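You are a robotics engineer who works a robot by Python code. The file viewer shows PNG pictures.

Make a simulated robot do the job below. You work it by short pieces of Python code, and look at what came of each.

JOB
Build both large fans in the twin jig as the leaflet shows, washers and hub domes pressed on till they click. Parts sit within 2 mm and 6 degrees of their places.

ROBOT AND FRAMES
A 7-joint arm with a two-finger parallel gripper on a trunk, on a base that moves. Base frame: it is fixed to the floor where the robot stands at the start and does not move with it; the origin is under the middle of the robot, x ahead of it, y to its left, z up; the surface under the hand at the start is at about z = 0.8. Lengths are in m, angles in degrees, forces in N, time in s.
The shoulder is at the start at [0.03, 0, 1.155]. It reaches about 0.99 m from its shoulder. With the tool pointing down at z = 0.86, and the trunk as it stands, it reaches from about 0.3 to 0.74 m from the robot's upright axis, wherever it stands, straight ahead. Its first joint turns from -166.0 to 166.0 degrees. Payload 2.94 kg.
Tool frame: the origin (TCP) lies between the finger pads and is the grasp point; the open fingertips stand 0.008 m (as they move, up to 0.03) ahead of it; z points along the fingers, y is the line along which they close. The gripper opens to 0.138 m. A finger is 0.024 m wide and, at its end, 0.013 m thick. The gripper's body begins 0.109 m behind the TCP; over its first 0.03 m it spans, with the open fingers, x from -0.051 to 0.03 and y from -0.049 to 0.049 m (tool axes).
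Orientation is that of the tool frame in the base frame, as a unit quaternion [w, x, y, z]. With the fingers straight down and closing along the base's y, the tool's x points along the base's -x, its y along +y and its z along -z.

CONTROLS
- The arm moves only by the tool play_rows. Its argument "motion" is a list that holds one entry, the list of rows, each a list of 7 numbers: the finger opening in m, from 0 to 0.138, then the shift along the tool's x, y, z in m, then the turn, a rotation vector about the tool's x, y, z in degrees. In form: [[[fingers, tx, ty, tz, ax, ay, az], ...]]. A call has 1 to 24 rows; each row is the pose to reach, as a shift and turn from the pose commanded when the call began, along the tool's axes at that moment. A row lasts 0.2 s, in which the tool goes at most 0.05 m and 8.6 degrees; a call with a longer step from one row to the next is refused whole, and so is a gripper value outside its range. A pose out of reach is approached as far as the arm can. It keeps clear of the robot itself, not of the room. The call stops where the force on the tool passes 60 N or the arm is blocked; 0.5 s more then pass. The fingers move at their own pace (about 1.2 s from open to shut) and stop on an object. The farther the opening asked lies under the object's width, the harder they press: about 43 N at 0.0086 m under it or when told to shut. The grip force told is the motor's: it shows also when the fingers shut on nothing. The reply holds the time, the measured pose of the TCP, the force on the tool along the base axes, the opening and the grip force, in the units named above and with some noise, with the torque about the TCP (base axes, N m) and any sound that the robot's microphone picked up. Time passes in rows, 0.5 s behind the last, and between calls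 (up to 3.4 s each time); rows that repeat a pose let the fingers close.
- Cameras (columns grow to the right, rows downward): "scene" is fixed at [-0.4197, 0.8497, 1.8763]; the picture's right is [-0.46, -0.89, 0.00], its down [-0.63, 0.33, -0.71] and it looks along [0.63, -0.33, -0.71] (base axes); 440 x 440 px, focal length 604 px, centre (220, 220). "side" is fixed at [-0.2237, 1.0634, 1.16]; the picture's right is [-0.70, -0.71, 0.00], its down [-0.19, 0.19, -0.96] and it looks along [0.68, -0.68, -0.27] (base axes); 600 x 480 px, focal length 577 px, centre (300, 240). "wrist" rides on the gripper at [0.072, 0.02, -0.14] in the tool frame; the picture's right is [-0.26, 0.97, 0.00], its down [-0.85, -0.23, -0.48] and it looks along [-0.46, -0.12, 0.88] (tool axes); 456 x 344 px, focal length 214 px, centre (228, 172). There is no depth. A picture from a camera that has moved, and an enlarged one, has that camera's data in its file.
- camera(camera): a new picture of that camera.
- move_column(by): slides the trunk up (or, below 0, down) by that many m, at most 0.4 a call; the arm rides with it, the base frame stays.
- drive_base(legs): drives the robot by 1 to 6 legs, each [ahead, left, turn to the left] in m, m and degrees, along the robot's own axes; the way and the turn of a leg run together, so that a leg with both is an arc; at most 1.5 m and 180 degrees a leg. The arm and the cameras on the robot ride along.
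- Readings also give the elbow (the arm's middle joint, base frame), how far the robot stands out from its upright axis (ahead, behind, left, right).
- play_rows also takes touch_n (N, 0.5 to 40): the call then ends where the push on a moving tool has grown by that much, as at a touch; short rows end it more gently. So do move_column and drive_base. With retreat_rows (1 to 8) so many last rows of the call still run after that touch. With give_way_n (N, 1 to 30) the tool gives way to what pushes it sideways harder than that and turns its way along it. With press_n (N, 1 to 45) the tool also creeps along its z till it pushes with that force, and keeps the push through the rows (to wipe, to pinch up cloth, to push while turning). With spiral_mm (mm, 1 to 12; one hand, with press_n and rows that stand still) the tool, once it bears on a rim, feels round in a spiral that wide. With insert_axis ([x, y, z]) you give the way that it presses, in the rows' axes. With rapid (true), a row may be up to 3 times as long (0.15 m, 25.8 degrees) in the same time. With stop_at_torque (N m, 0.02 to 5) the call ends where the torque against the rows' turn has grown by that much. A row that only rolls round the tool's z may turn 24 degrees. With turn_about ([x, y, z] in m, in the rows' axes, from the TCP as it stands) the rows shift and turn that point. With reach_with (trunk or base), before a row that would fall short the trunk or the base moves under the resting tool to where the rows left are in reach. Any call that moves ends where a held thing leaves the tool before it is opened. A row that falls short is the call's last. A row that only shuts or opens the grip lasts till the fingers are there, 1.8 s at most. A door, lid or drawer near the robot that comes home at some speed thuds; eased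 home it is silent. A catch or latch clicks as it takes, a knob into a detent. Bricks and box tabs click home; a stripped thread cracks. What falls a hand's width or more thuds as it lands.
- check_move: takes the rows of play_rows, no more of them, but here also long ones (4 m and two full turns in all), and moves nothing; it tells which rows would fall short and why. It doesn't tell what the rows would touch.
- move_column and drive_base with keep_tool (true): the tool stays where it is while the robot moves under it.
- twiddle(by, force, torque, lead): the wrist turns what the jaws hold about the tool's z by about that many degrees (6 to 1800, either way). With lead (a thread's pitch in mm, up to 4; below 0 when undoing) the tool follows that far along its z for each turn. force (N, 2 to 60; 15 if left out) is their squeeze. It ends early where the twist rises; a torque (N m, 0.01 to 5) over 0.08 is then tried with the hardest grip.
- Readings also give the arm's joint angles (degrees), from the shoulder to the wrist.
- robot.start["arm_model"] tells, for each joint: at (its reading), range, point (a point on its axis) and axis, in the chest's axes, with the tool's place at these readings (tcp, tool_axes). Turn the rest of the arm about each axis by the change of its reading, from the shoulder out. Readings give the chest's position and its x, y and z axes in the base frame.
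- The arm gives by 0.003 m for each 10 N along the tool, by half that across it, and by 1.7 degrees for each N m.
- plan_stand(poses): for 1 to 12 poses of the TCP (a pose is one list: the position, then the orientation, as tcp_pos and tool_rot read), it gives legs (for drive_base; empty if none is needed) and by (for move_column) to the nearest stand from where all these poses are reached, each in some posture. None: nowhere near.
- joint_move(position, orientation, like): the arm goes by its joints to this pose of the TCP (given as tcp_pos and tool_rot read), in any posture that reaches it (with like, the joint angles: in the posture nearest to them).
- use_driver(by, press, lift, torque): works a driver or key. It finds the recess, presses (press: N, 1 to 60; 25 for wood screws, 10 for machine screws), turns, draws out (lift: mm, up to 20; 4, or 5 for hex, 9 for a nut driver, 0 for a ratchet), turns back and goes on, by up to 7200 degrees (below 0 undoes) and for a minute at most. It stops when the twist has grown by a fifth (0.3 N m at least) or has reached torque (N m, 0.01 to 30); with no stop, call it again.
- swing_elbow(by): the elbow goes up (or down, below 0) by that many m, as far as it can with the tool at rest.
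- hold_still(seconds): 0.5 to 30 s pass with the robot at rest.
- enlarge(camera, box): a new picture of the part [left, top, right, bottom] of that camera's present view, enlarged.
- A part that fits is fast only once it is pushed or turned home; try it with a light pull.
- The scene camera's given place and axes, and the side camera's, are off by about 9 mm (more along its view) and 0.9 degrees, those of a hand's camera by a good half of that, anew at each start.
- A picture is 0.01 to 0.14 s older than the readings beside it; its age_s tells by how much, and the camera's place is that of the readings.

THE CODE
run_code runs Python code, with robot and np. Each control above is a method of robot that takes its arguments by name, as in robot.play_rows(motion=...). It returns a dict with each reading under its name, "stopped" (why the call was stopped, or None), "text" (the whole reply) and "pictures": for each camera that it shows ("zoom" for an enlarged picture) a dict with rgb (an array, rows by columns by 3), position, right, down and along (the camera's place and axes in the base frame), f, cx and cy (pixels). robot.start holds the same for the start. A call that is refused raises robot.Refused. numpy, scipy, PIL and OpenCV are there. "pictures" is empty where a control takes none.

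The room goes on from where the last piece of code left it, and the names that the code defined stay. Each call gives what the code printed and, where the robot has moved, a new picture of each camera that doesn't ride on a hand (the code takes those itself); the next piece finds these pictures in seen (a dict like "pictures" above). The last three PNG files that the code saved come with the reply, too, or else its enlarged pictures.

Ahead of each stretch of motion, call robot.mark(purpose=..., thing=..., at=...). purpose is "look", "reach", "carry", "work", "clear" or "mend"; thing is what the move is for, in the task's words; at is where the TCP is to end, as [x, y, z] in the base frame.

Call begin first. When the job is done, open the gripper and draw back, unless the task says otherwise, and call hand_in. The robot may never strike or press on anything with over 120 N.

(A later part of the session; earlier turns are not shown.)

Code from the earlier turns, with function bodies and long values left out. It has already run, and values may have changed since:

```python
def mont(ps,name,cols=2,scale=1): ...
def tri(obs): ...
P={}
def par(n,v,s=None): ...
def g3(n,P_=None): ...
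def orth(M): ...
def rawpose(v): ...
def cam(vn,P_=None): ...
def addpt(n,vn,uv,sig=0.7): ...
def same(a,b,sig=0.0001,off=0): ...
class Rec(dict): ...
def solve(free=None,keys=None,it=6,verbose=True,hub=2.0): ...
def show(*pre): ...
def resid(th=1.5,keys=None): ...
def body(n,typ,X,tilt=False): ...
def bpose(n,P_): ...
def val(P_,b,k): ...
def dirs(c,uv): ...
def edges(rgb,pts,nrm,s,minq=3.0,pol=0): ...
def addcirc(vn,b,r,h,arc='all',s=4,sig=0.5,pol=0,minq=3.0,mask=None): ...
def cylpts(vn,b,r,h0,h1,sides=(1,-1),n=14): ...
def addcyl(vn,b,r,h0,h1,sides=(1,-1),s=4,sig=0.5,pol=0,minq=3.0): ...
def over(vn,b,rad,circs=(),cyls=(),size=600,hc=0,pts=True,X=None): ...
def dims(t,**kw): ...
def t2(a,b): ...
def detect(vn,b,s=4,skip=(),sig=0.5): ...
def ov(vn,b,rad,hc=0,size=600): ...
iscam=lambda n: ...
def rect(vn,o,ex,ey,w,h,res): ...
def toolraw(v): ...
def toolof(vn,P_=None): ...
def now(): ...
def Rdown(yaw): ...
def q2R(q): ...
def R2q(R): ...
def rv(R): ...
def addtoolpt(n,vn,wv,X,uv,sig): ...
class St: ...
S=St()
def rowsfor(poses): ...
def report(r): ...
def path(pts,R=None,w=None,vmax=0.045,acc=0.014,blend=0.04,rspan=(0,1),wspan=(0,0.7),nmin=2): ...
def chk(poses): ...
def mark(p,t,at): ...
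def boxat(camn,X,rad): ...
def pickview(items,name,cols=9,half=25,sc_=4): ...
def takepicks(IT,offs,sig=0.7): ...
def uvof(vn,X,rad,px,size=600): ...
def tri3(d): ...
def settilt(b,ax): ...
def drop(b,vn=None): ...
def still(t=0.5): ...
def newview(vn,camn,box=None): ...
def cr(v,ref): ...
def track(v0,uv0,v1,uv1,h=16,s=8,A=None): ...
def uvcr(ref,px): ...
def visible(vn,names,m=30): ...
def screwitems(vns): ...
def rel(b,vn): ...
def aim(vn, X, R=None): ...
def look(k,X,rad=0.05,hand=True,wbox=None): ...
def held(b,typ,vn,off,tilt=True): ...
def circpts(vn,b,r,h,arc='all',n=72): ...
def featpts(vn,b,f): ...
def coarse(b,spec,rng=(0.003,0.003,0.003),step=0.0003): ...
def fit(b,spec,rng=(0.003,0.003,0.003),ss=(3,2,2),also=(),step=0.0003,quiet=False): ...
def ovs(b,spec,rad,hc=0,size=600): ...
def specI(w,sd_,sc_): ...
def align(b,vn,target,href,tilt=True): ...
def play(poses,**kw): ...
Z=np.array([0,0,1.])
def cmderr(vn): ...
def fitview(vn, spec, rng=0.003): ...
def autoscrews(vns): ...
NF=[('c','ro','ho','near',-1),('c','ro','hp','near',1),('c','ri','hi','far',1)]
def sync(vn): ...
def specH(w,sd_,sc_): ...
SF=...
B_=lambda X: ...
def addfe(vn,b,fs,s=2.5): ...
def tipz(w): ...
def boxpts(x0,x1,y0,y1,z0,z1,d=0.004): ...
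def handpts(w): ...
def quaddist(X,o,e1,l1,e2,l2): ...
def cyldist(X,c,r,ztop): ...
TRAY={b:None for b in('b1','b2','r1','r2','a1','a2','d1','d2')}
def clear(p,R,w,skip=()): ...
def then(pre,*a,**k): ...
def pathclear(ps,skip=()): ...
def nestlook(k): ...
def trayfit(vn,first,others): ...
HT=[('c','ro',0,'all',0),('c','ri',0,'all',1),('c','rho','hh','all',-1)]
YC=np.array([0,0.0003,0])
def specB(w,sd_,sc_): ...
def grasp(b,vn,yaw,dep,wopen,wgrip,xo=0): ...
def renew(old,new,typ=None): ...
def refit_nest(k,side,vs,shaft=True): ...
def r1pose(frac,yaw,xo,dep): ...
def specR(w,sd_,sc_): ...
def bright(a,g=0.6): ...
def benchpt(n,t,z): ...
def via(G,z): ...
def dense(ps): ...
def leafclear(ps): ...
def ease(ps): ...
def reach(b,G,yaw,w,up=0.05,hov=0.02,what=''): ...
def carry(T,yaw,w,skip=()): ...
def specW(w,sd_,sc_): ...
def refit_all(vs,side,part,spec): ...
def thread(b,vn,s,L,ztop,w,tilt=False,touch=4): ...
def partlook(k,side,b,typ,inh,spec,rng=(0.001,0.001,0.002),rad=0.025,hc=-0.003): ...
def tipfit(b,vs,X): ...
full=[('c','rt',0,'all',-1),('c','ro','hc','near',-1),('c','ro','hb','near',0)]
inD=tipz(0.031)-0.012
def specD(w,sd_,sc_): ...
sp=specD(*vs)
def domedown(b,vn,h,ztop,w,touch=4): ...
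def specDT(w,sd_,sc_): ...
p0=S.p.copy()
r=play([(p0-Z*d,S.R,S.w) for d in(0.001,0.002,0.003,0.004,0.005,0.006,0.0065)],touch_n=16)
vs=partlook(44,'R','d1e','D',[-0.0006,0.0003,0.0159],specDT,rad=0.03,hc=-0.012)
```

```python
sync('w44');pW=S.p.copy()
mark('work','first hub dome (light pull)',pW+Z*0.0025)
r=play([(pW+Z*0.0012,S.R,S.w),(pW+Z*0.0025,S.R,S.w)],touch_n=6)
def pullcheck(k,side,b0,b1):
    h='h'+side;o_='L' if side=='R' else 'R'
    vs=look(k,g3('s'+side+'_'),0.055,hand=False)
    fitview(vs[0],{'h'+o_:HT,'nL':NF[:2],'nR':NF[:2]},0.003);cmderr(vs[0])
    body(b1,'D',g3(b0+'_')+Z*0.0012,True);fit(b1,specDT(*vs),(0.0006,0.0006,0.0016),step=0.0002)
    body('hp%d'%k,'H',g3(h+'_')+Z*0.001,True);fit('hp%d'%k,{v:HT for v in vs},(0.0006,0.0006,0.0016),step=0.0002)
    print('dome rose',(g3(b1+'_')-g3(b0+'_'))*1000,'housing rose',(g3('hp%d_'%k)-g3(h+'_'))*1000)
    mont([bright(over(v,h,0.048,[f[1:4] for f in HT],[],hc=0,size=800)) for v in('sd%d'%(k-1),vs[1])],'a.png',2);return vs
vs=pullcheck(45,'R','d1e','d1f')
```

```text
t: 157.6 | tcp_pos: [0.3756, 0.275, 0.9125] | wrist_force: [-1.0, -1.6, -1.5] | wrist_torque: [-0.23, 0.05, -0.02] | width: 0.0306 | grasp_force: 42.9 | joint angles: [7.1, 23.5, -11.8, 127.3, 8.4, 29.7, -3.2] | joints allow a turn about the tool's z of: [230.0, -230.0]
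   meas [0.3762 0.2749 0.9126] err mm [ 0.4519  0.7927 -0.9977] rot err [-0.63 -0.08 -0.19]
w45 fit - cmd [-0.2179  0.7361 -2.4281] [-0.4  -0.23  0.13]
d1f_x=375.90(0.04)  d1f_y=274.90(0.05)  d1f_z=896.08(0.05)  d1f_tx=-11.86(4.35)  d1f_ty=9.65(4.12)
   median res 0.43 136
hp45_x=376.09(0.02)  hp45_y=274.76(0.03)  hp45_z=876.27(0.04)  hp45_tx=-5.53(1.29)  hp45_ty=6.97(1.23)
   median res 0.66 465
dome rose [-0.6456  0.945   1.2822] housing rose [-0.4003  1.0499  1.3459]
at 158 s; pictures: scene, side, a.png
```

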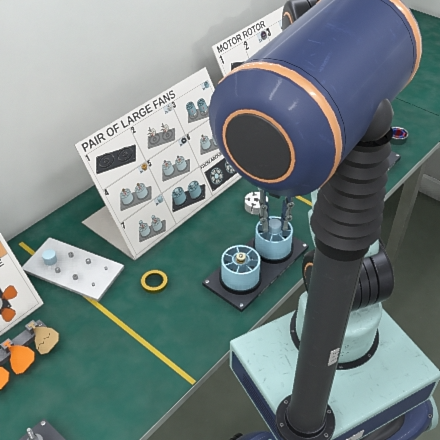

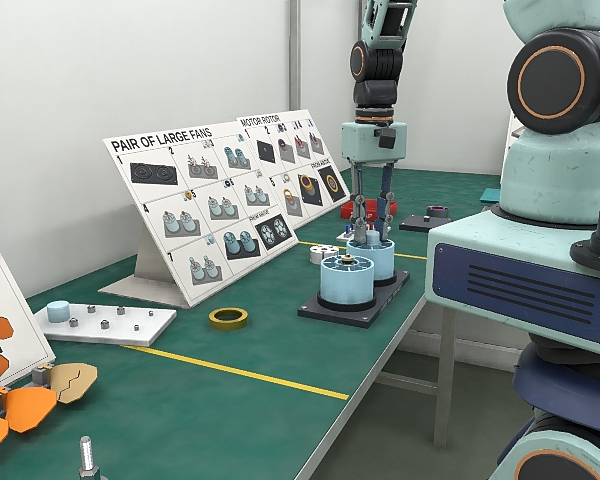

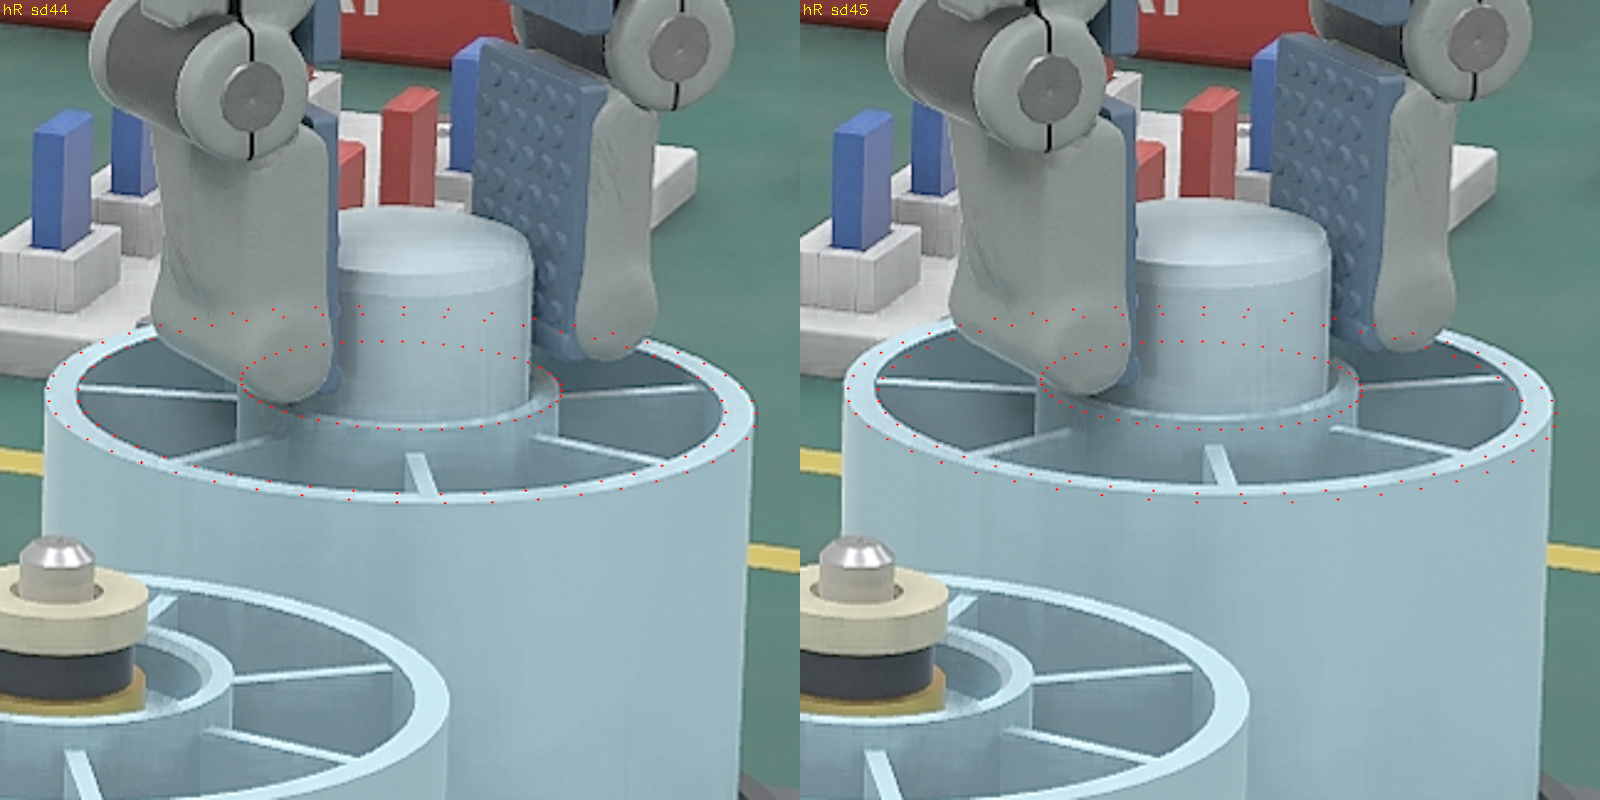

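```python
S.p=pW+(g3('d1f_')-g3('d1e_'))
d=np.r_[(g3('nR_')-g3('hp45_'))[:2],-0.002];print(d*1000)
pB=S.p+d;mark('work','right fan (set back in its nest)',pB)
r=play([(pB+Z*0.001,S.R,S.w),(pB,S.R,S.w)],touch_n=6)
def seatcheck(k,side):
    h='h'+side;o_='L' if side=='R' else 'R'
    vs=look(k,g3('s'+side+'_'),0.055,hand=False)
    b='hp%d'%k;body(b,'H',g3(h+'_'),True);fit(b,{v:HT for v in vs[1:]},(0.0012,0.0012,0.001),step=0.0002)
    print('housing-nest',(g3(b+'_')-g3('n'+side+'_'))*1000)
    mont([bright(a) for a in ovs(b,{v:HT for v in vs[1:]},0.05,0)],'a.png',2);return vs
vs=seatcheck(46,'R')
```

```text
[-0.2183 -1.11   -2.    ]
t: 158.4 | tcp_pos: [0.3764, 0.2749, 0.9112] | wrist_force: [-0.3, -1.0, -0.3] | wrist_torque: [-0.09, 0.03, 0.03] | width: 0.0306 | grasp_force: 42.8 | joint angles: [8.0, 23.7, -11.4, 127.3, 9.0, 29.5, -4.2] | joints allow a turn about the tool's z of: [230.0, -230.0]
   meas [0.3758 0.2742 0.9113] err mm [1.0111 0.2637 0.969 ] rot err [-0.17 -0.19 -0.29]
hp46_x=376.14(0.08)  hp46_y=274.26(0.09)  hp46_z=875.21(0.06)  hp46_tx=-0.66(1.48)  hp46_ty=1.72(1.44)
   median res 0.24 327
housing-nest [ 0.2773  0.6092 54.1805]
at 158 s; pictures: scene, side, a.png
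```

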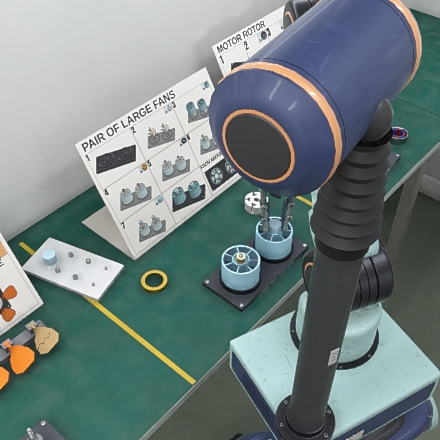

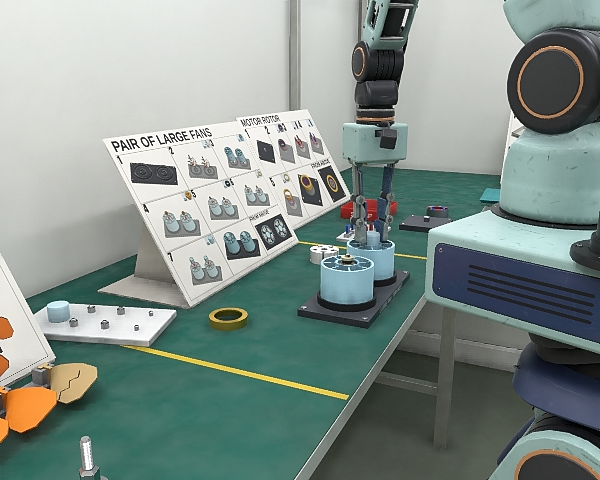

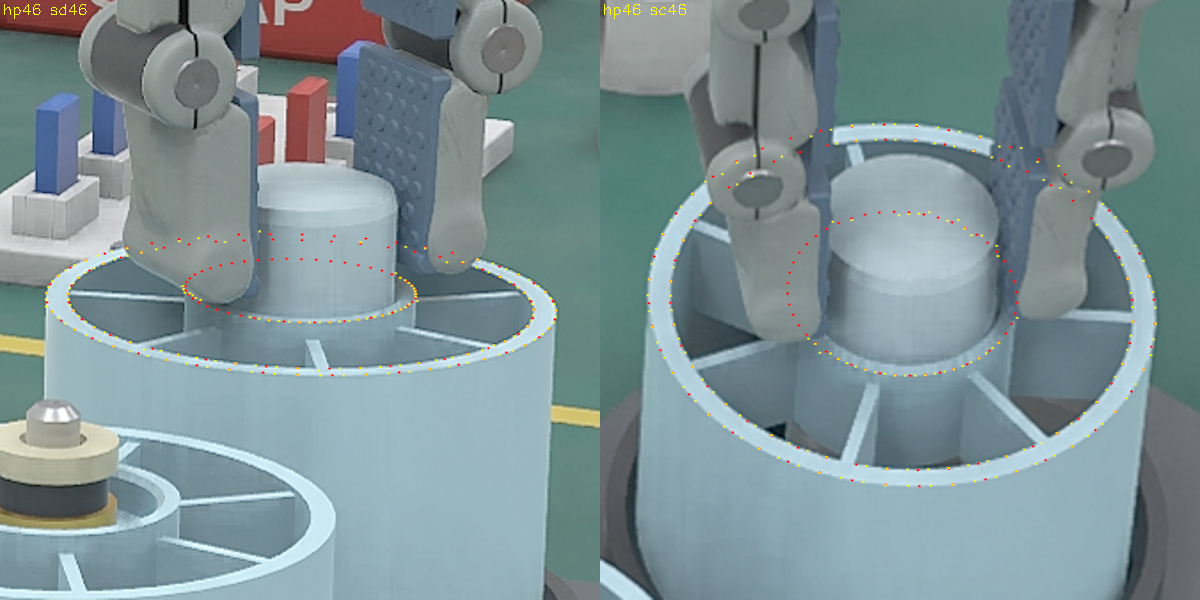

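```python
S.p=pW+(g3('hp46_')-g3('hR_'))
mark('clear','first hub dome',S.p)
r=play([(S.p,S.R,0.043)])
G=g3('d2_')+Z*(tipz(0.031)-0.012)
r=reach('d2',G,20,0.043,up=0.045,hov=0.02,what='second hub dome')
vs=look(47,g3('d2_'),0.05,hand=False)
SF['D']=[('c','rt',0,'all',-1)]
trayfit('w47','d2',[])
mont([bright(a) for a in ovs('d2',{v:full for v in vs},0.035,-0.01)],'a.png',3)
```

```text
t: 159.0 | tcp_pos: [0.3765, 0.2749, 0.9112] | wrist_force: [0.0, 0.8, 0.8] | mean force: [0.04, 0.01, -0.12] | wrist_torque: [-0.04, -0.01, 0.0] | width: 0.0433 | grasp_force: 0.0 | joint angles: [7.9, 23.7, -11.4, 127.3, 9.0, 29.5, -4.1] | joints allow a turn about the tool's z of: [230.0, -230.0]
   meas [0.3759 0.2742 0.9113] err mm [ 0.537  -0.4384 -0.0369] rot err [-0.21 -0.17 -0.29]
21 [(('p4 finger', 21.8), 19), (('p4 finger', 21.8), 20), (('p4 finger', 23.2), 18)] 0.03458866833220032
t: 163.7 | tcp_pos: [0.5897, 0.7441, 0.87] | wrist_force: [0.6, 0.2, 0.2] | wrist_torque: [0.02, -0.02, -0.04] | width: 0.0436 | grasp_force: 0.0 | joint angles: [-30.1, 66.3, 3.6, 50.3, -3.7, 63.5, 13.2] | joints allow a turn about the tool's z of: [180.0, -200.0]
   meas [0.5898 0.7438 0.8704] err mm [-1.5345 -1.1688 -1.5871] rot err [-0.09 -0.13 -0.05]
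w47 fit - cmd [-1.2159 -0.9291 -2.4799] [-0.08 -0.11 -0.05]
(array([-0.0014,  0.0005,  0.0348]), array([-0.0013, -0.002 , -1.    ]))
at 164 s; pictures: scene, side, a.png
```

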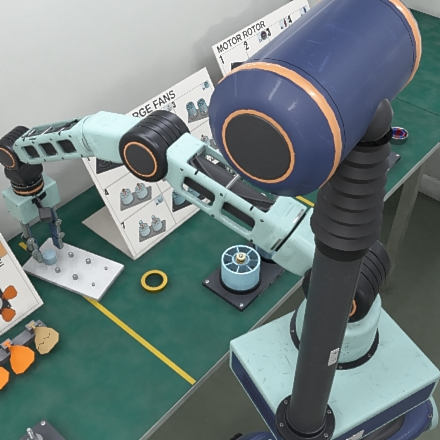

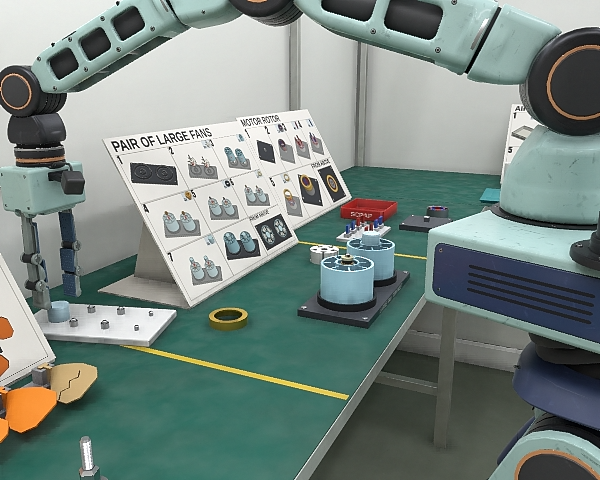

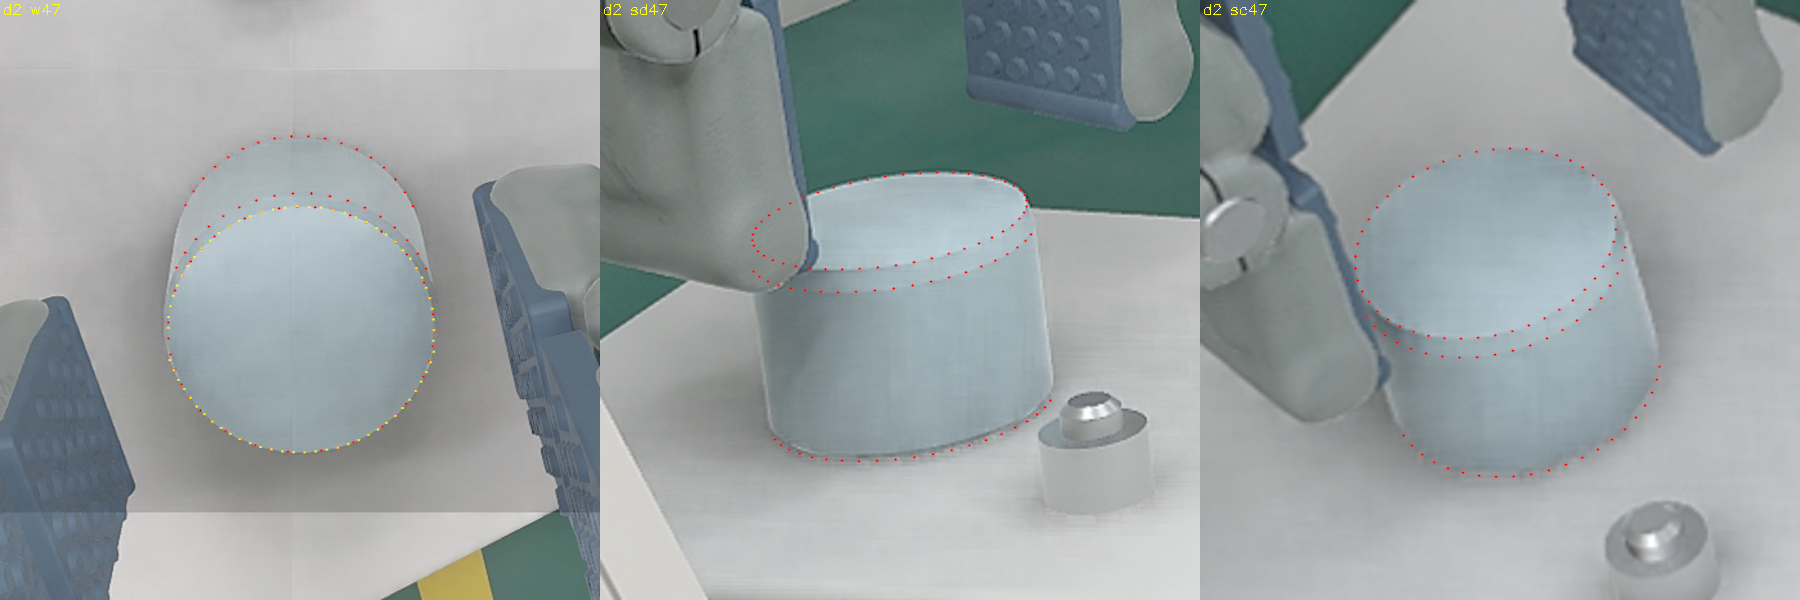

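```python
sync('w47')
grasp('d2','w47',20,0.012,0.043,0.018)
hL=g3('hL_');T=np.r_[hL[:2],0.8912+0.0025+0.0235+inD]-Rdown(-20)@YC
mark('carry','second hub dome',np.r_[T[:2],0.8947+inD]);TRAY.pop('d2') if isinstance(TRAY,dict) else TRAY.remove('d2')
r=carry(T,-20,0.018)
vs=look(48,g3('sL_'),0.06,hand=False)
fitview(vs[0],{'hL':HT,'nL':NF[:2],'nR':NF[:2]},0.003);cmderr(vs[0])
held('d2c','D',vs[0],[0,0.0003,inD-0.0005]);sp=specD(*vs)
fit('d2c',sp,(0.001,0.001,0.0016),step=0.0002);print(rel('d2c',vs[0]))
refit_all(vs,'L','d2c',sp)
print((g3('d2c_')-g3('hL_'))*1000)
mont([bright(a) for a in ovs('d2c',sp,0.03,-0.012)]+[bright(a) for a in ovs('hL',{v:HT for v in vs},0.048,0)],'a.png',3)
```

```text
t: 165.5 | tcp_pos: [0.5925, 0.745, 0.852] | wrist_force: [-0.8, 0.9, 0.4] | mean force: [-0.39, 0.23, 0.57] | wrist_torque: [0.0, -0.02, 0.0] | width: 0.0303 | grasp_force: 42.9 | joint angles: [-30.1, 68.6, 3.6, 48.7, -3.8, 62.8, 13.1] | joints allow a turn about the tool's z of: [170.0, -200.0]
   meas [0.5919 0.7445 0.8521] err mm [ 0.4229 -0.1952  0.2088] rot err [-0.06 -0.14 -0.02]
20 [(('p4 finger', 18.8), 0), (('p4 finger', 20.0), 1), (('p4 finger', 29.4), 2)] 0.035092553372128334
t: 169.6 | tcp_pos: [0.3346, 0.3864, 0.9374] | wrist_force: [1.0, 0.7, 0.4] | wrist_torque: [0.0, -0.01, -0.02] | width: 0.0303 | grasp_force: 42.8 | joint angles: [-9.5, 13.5, -10.9, 137.4, 4.7, 29.6, 14.7] | joints allow a turn about the tool's z of: [210.0, -250.0]
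   meas [0.3351 0.3867 0.9366] err mm [1.4273 0.3148 2.184 ] rot err [-0.24  0.14  0.05]
w48 fit - cmd [-0.3868  0.0123  1.5142] [-0.26 -0.14  0.4 ]
d2c_x=333.22(0.05)  d2c_y=387.46(0.05)  d2c_z=918.37(0.05)  d2c_tx=-3.18(2.74)  d2c_ty=-3.19(2.95)
   median res 0.93 191
(array([0.0005, 0.001 , 0.0176]), array([ 0.0003, -0.0015, -1.    ]))
hL_x=334.65(0.04)  hL_y=387.07(0.03)  hL_z=875.13(0.03)
   median res 0.3 538
w48 fit - cmd [0.512  0.448  1.6927] [-0.26  0.04  0.12]
d2c_x=333.02(0.04)  d2c_y=387.50(0.04)  d2c_z=918.46(0.05)  d2c_tx=-3.63(2.44)  d2c_ty=-6.77(2.20)
   median res 0.81 213
(array([0.0014, 0.0003, 0.0177]), array([ 0.0067, -0.0034, -1.    ]))
housing-nest [-0.1267  0.6382 54.0861] shaft-nest [-0.3329  0.0789 70.1369]
('c', 'd2c', 'rt', 0, 'sd48') 30 (0.91, 1.4)
('c', 'd2c', 'ro', 'hs', 'sd48') 28 (-1.74, 1.85)
('c', 'd2c', 'ro', 'hs', 'sc48') 22 (-1.08, 1.08)
[-1.6249  0.4335 43.3378]
at 170 s; pictures: scene, side, a.png
```

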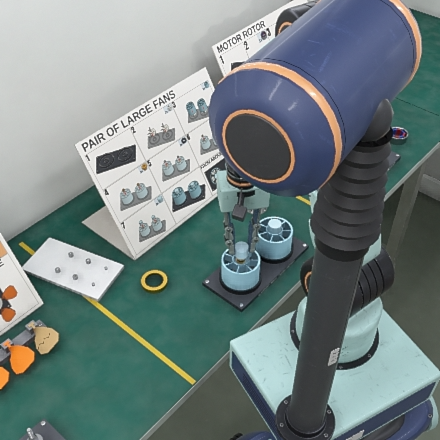

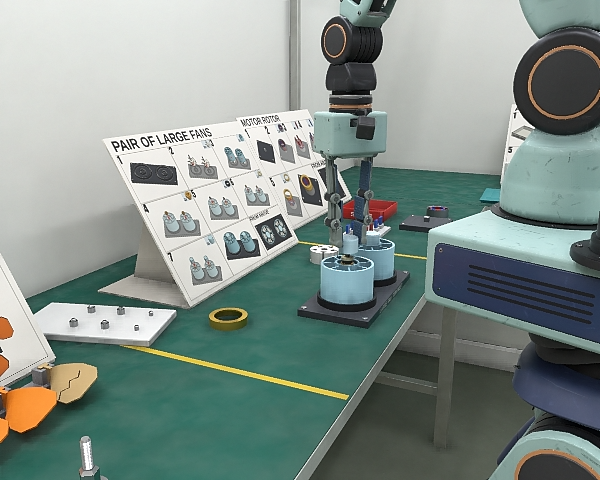

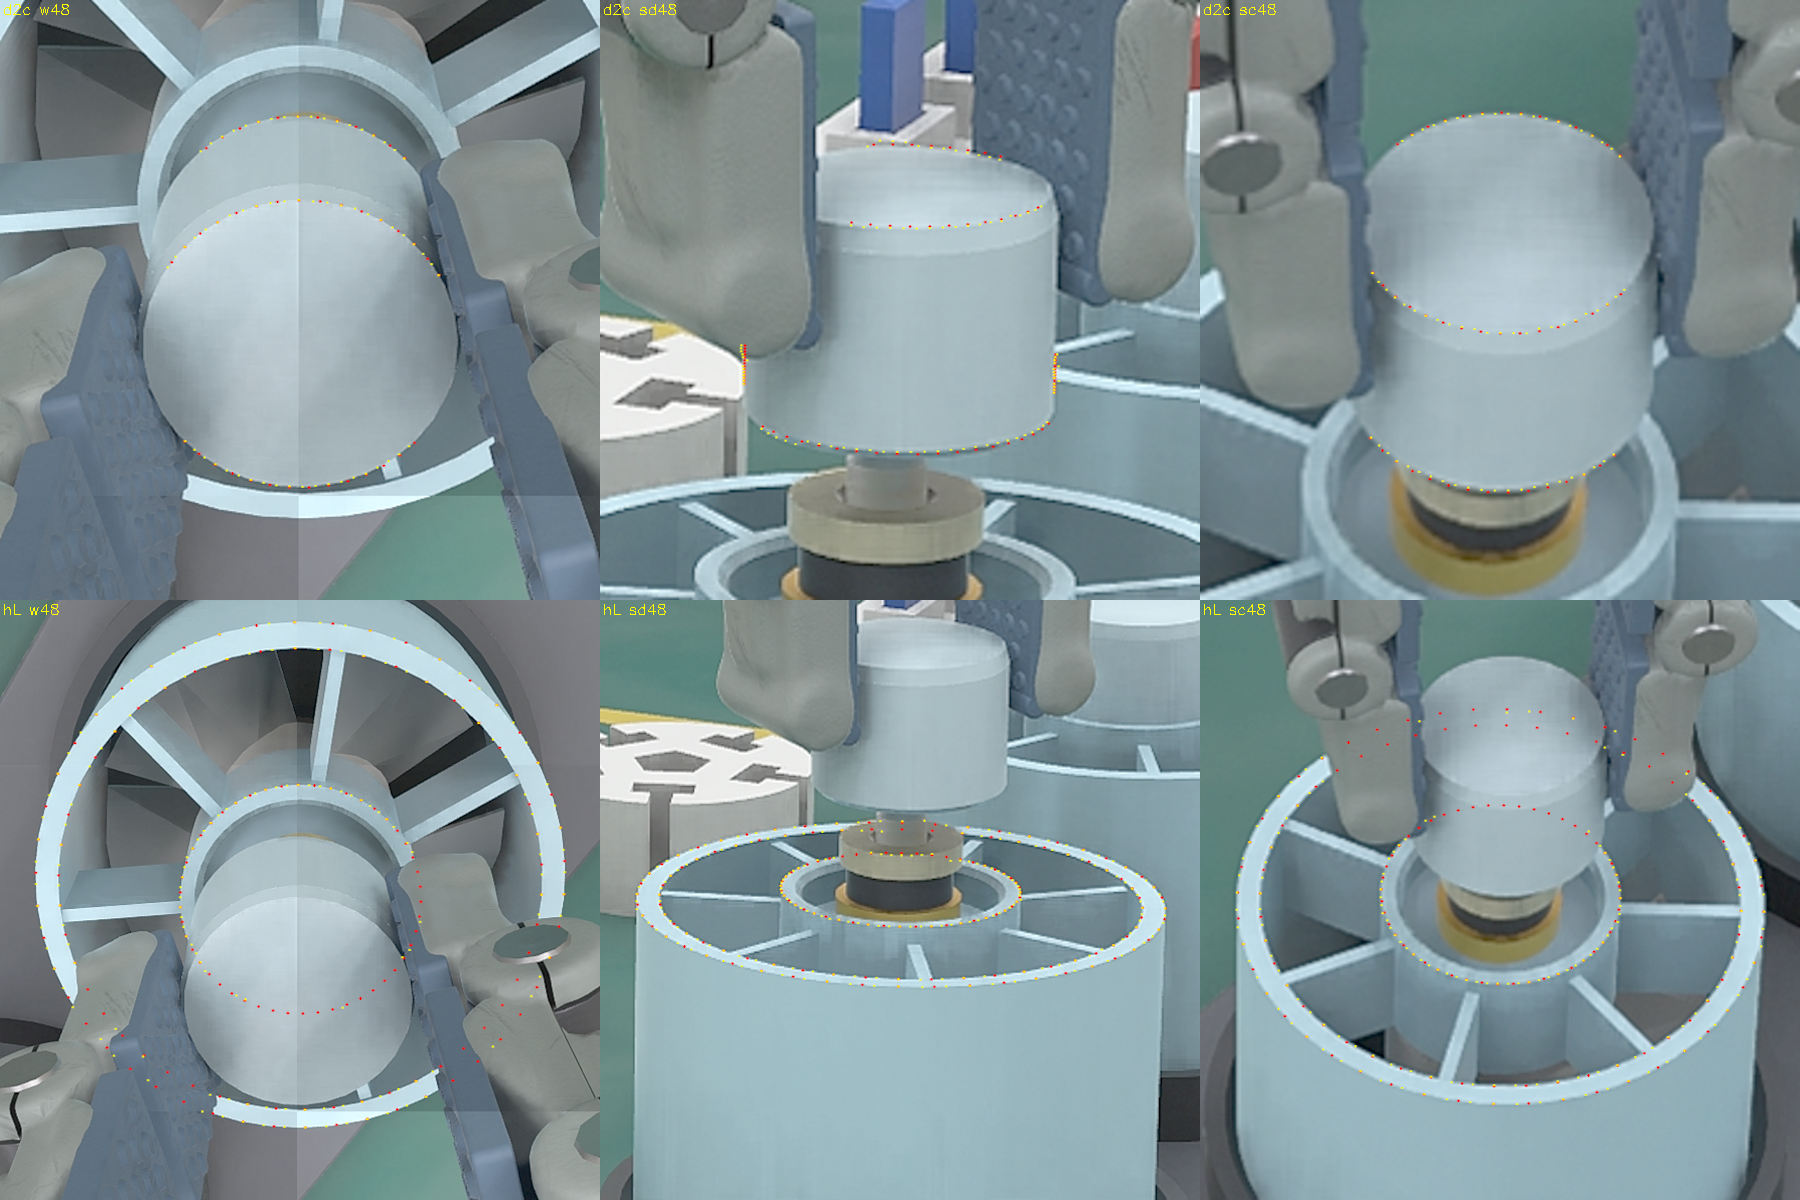

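```python
r=domedown('d2c','w48','hL',0.8947,0.018)
vs=partlook(49,'L','d2d','D',[0.0014,0.0003,0.0177],specDT,rad=0.03,hc=-0.012)
```

```text
0.0036655977428904363 -0.020099999999999896 [ 1.4651 -0.3478 -3.6656]
t: 172.0 | tcp_pos: [0.3368, 0.3868, 0.9134] | wrist_force: [-0.9, 0.0, 1.5] | wrist_torque: [0.04, -0.01, 0.06] | width: 0.0303 | grasp_force: 43.0 | joint angles: [-8.3, 17.6, -9.8, 137.6, 6.5, 25.4, 12.8] | joints allow a turn about the tool's z of: [220.0, -250.0] | heard: snap
   meas [0.3367 0.3864 0.9125] err mm [ 1.0336 -0.0685  0.1385] rot err [-0.17  0.11  0.2 ]
w49 fit - cmd [0.1682 0.0495 0.0604] [-0.3  -0.17  0.34]
d2d_x=334.57(0.04)  d2d_y=387.27(0.05)  d2d_z=895.04(0.05)  d2d_tx=-10.35(4.35)  d2d_ty=8.31(4.06)
   median res 0.68 136
(array([0.0016, 0.0003, 0.0174]), array([-0.009 ,  0.0085, -0.9999]))
top - housing [-0.0756  0.1949 19.9085]
at 172 s; pictures: scene, side, a.png
```

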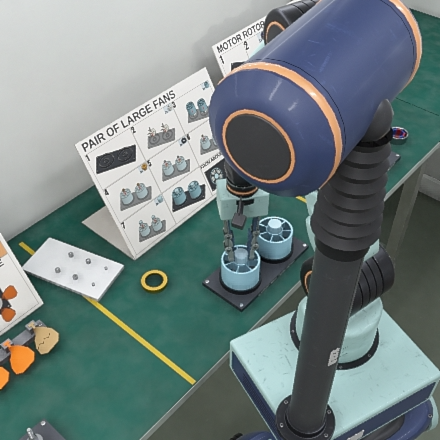

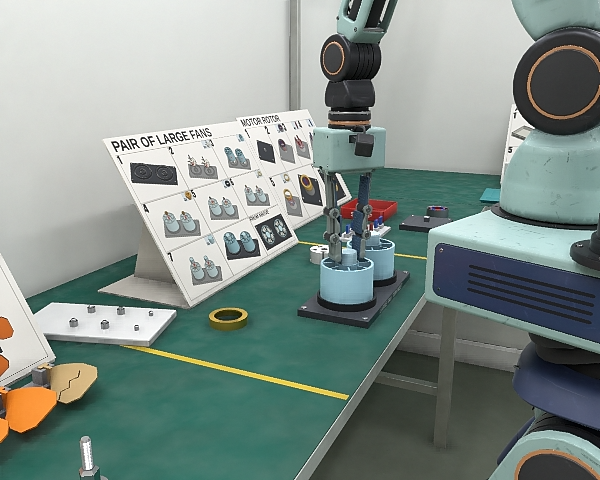

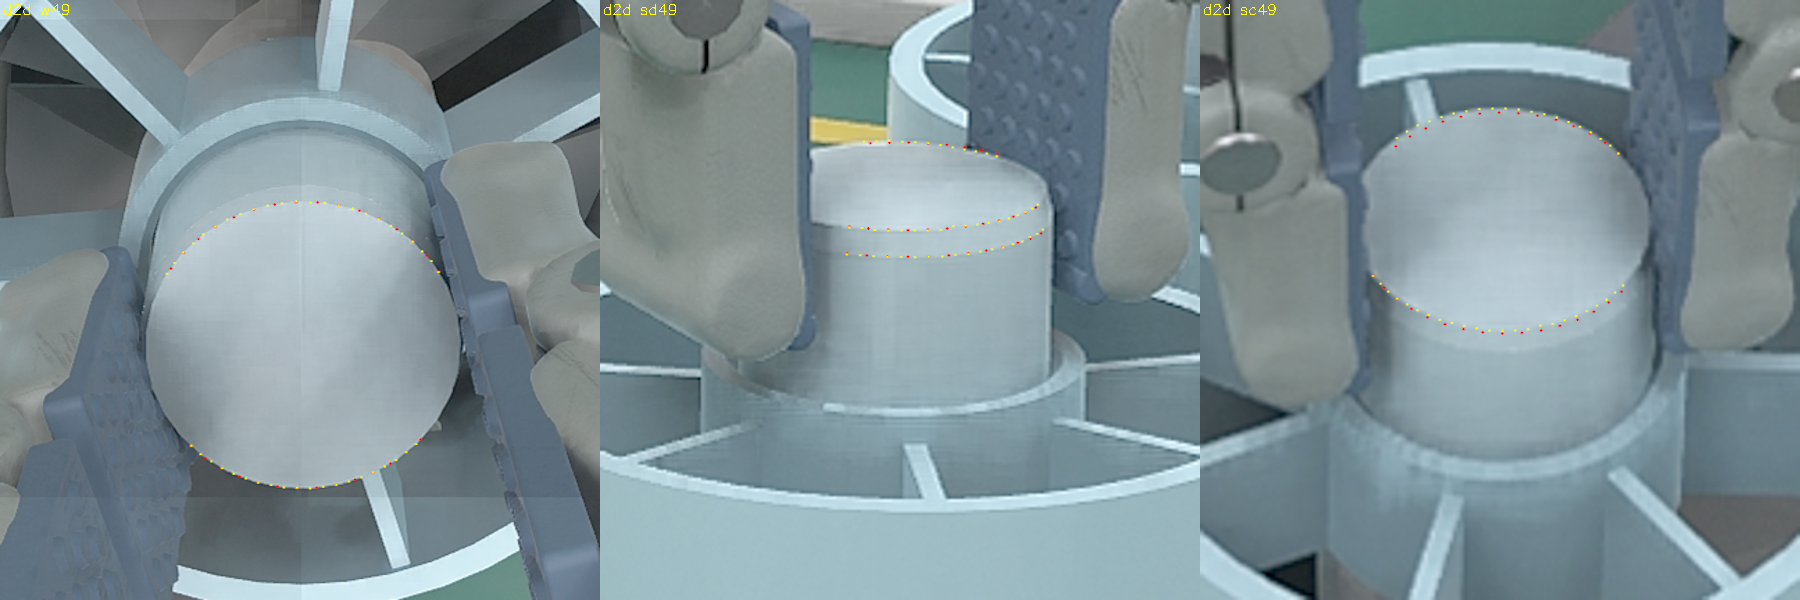

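```python
sync('w49');p0=S.p.copy();mark('work','second hub dome (press home)',p0)
r=play([(p0-Z*d,S.R,S.w) for d in(0.001,0.002,0.003,0.004,0.005,0.0058)],touch_n=13)
vs=partlook(50,'L','d2e','D',[0.0015,0.0003,0.0175],specDT,rad=0.03,hc=-0.012)
if r['stopped']:
    sync('w50');pW=S.p.copy()
    mark('work','second hub dome (light pull)',pW+Z*0.0025)
    r=play([(pW+Z*0.0012,S.R,S.w),(pW+Z*0.0025,S.R,S.w)],touch_n=6)
    P['hR_x'],P['hR_y'],P['hR_z']=P['hp46_x'],P['hp46_y'],P['hL_z']
    vs=pullcheck(51,'L','d2e','d2f')
```

```text
t: 173.9 | tcp_pos: [0.337, 0.3859, 0.9123] | wrist_force: [0.0, -0.5, 0.6] | wrist_torque: [0.05, -0.05, -0.02] | width: 0.0303 | grasp_force: 43.1 | joint angles: [-8.2, 17.6, -9.8, 137.6, 6.5, 25.3, 12.8] | joints allow a turn about the tool's z of: [220.0, -250.0] | stopped in row 6: the force on the tool changed by as much as was asked; the commanded pose now lies on the row's line, as far along as the tool got
   meas [0.337  0.3862 0.9125] err mm [ 1.1209 -0.3328  5.8817] rot err [-0.19  0.03  0.14]
   stopped: stopped in row 6: the force on the tool changed by as much as was asked; the commanded pose now lies on the row's line, as far along as the tool got
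w50 fit - cmd [0.0482 0.0186 0.1846] [-0.3  0.1  0.3]
d2e_x=334.59(0.04)  d2e_y=387.23(0.05)  d2e_z=895.11(0.05)  d2e_tx=-14.18(4.51)  d2e_ty=14.26(4.08)
   median res 0.79 127
(array([0.0015, 0.0003, 0.0175]), array([-0.0088,  0.0126, -0.9999]))
top - housing [-0.0584  0.1601 19.9845]
t: 174.6 | tcp_pos: [0.3353, 0.3872, 0.9148] | wrist_force: [0.8, -0.3, -1.2] | wrist_torque: [0.02, 0.0, 0.03] | width: 0.0303 | grasp_force: 42.5 | joint angles: [-8.4, 17.2, -10.0, 137.6, 6.3, 25.7, 13.0] | joints allow a turn about the tool's z of: [220.0, -250.0]
   meas [0.3361 0.3846 0.9151] err mm [ 0.2198 -1.9289  0.0129] rot err [-0.28  0.07  0.08]
w51 fit - cmd [ 0.3596 -0.9136 -1.2009] [-0.25  0.17  0.14]
d2f_x=334.90(0.04)  d2f_y=386.36(0.05)  d2f_z=896.45(0.05)  d2f_tx=-6.82(4.10)  d2f_ty=6.94(3.90)
   median res 0.43 136
hp51_x=334.93(0.02)  hp51_y=386.26(0.02)  hp51_z=876.68(0.04)  hp51_tx=-0.79(1.23)  hp51_ty=6.61(1.19)
   median res 0.57 480
dome rose [ 0.3116 -0.874   1.3429] housing rose [ 0.2836 -0.8149  1.5511]
at 175 s; pictures: scene, side, a.png
```

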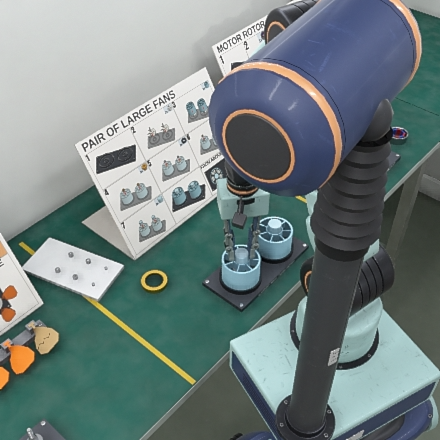

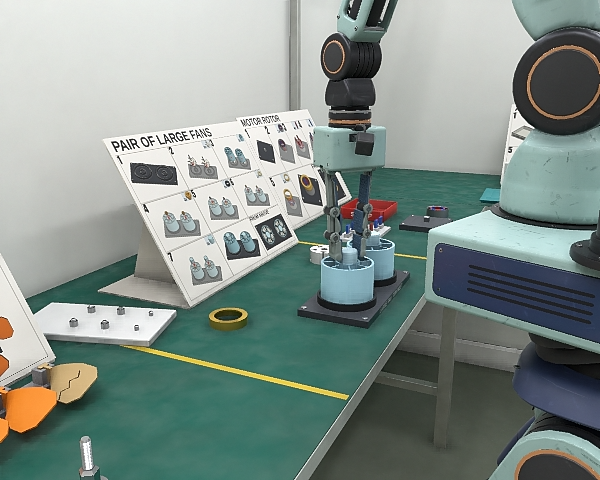

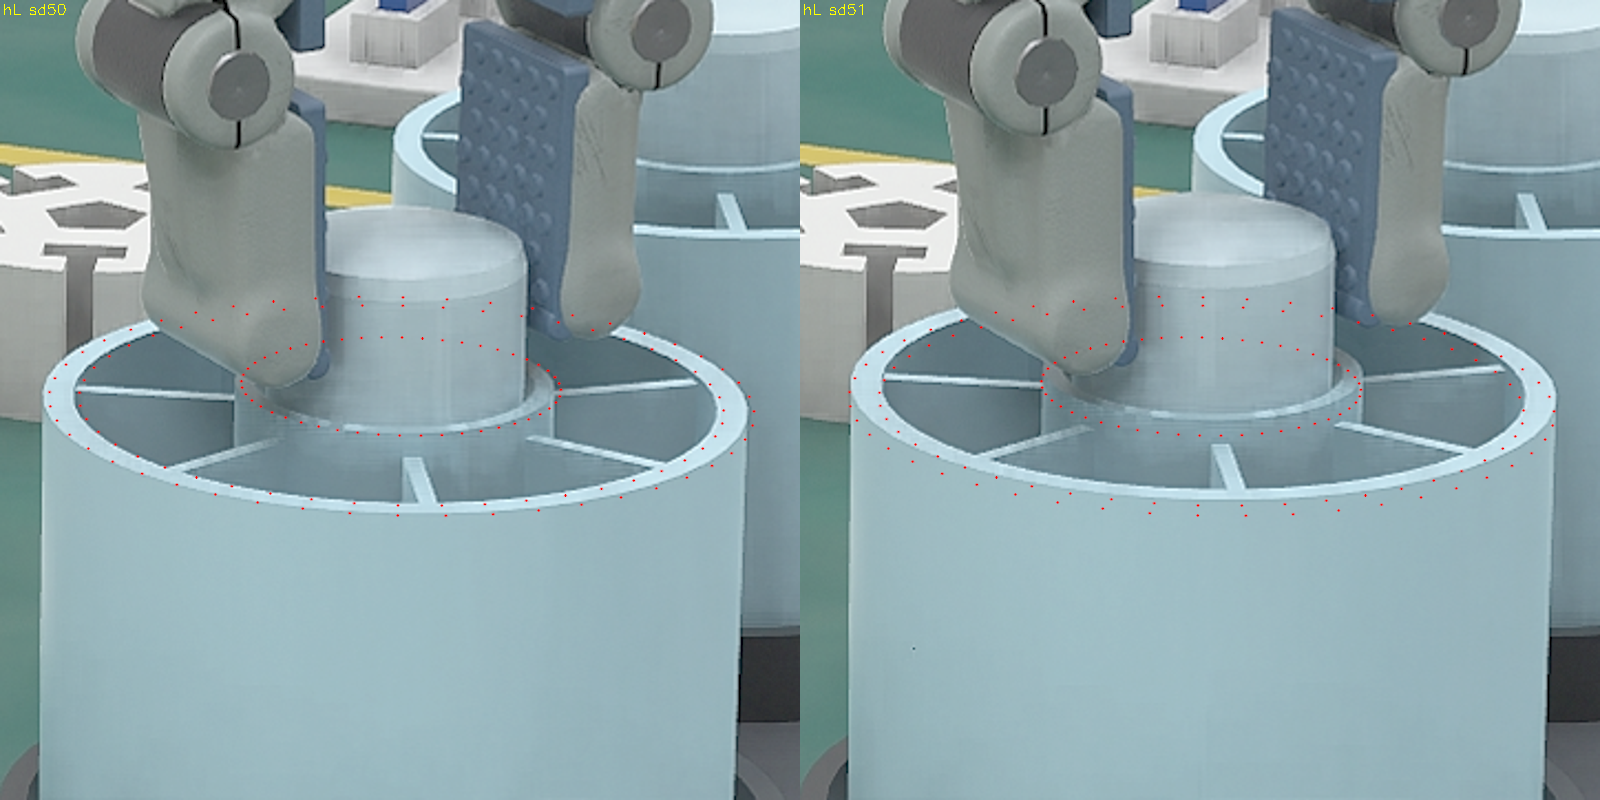

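```python
S.p=pW+(g3('d2f_')-g3('d2e_'))
pB=S.p-Z*0.0022;mark('work','left fan (set back in its nest)',pB)
r=play([(pB+Z*0.001,S.R,S.w),(pB,S.R,S.w)],touch_n=6)
E=S.p+Z*0.13;mark('clear','second hub dome',E)
ps=then([(S.p.copy(),S.R,0.045),(S.p+Z*0.003,S.R,0.045)],[E],S.R,0.06,acc=0.011,wspan=(0.1,0.7))
c_=chk(ps);assert 'every row' in c_,c_
r=play(ps)
mid=(g3('hL_')+g3('hR_'))/2
vs=look(52,mid-Z*0.025,0.125,hand=False)
fitview(vs[0],{'hR':HT,'nL':NF[:2],'nR':NF[:2]},0.003);cmderr(vs[0])
for s in 'RL':
    b='hf'+s;body(b,'H',g3('h'+s+'_'),True);fit(b,{v:HT for v in vs},(0.001,0.001,0.0008),step=0.0002)
    d='df'+s;body(d,'D',g3(b+'_')+Z*0.0198,True);fit(d,specDT(*vs),(0.0006,0.0006,0.0008),step=0.0002)
    print(s,'housing-nest',(g3(b+'_')-g3('n'+s+'_'))*1000,'dome-housing',(g3(d+'_')-g3(b+'_'))*1000)
body('mid','H',mid);mont([bright(over(v,'mid',0.125,[],[],hc=-0.025,size=800)) for v in vs],'a.png',3)
```

```text
t: 175.3 | tcp_pos: [0.3373, 0.3858, 0.9137] | wrist_force: [-0.8, 0.1, 1.9] | wrist_torque: [0.05, -0.01, 0.02] | width: 0.0303 | grasp_force: 42.5 | joint angles: [-8.2, 17.6, -9.8, 137.6, 6.5, 25.3, 12.8] | joints allow a turn about the tool's z of: [220.0, -250.0]
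   meas [0.3357 0.3855 0.9123] err mm [-0.5542 -0.1163  0.556 ] rot err [-0.24  0.15  0.12]
t: 177.7 | tcp_pos: [0.3362, 0.3865, 1.0422] | wrist_force: [0.0, -0.2, 0.1] | wrist_torque: [0.02, 0.0, 0.0] | width: 0.0596 | grasp_force: 0.0 | joint angles: [-10.8, -0.9, -11.6, 131.2, -0.4, 49.6, 19.3] | joints allow a turn about the tool's z of: [150.0, -190.0]
   meas [0.336  0.3862 1.0428] err mm [-0.1954  0.5746  1.0103] rot err [-0.15 -0.06  0.19]
w52 fit - cmd [0.2726 0.4232 0.0632] [-0.19 -0.1   0.19]
hfR_x=376.17(0.04)  hfR_y=274.18(0.05)  hfR_z=875.04(0.04)  hfR_tx=-0.19(1.30)  hfR_ty=0.37(1.27)
   median res 0.22 499
dfR_x=376.15(0.10)  dfR_y=274.27(0.09)  dfR_z=894.80(0.07)  dfR_tx=-2.64(4.67)  dfR_ty=-10.32(5.65)
   median res 0.29 111
R housing-nest [ 0.3036  0.5239 54.007 ] dome-housing [-0.0174  0.097  19.757 ]
hfL_x=335.57(0.03)  hfL_y=386.39(0.03)  hfL_z=875.07(0.04)  hfL_tx=0.54(1.26)  hfL_ty=0.18(1.23)
   median res 0.22 585
dfL_x=335.58(0.05)  dfL_y=386.41(0.06)  dfL_z=894.74(0.05)  dfL_tx=-0.25(4.51)  dfL_ty=-5.72(4.82)
   median res 0.21 136
L housing-nest [ 0.7979 -0.0416 54.0265] dome-housing [ 0.0084  0.017  19.6745]
at 178 s; pictures: scene, side
```

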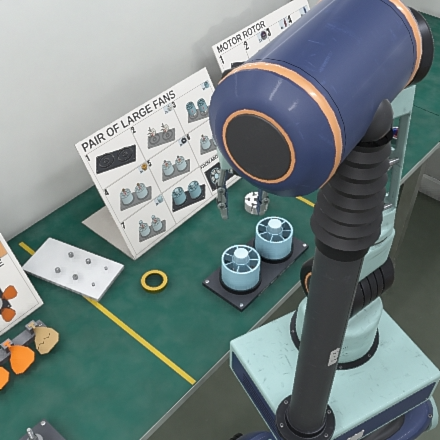

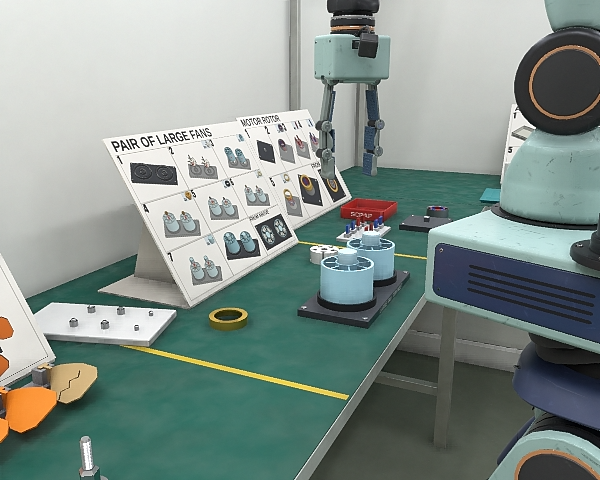

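```python
from PIL import Image
def rs(a,n=600): return np.array(Image.fromarray(np.asarray(a).astype(np.uint8)).resize((int(a.shape[1]*n/a.shape[0]),n),Image.LANCZOS))
z1=robot.enlarge(camera='scene',box=[195,200,315,320])['pictures']['zoom']['rgb']
z2=robot.enlarge(camera='side',box=[215,200,300,268])['pictures']['zoom']['rgb']
Image.fromarray(np.hstack([rs(z1),rs(z2)])).save('a.png')
mont([bright(over('w52','mid',0.125,[],[],hc=-0.025,size=800))],'b.png',1)
s0=robot.start['pictures']
Image.fromarray(np.vstack([np.hstack([rs(s0['scene']['rgb'],500),rs(s0['side']['rgb'],500)]),np.hstack([rs(seen['scene']['rgb'],500),rs(seen['side']['rgb'],500)])])).save('c.png')
```

```text
at 178 s; pictures: a.png, b.png, c.png
```

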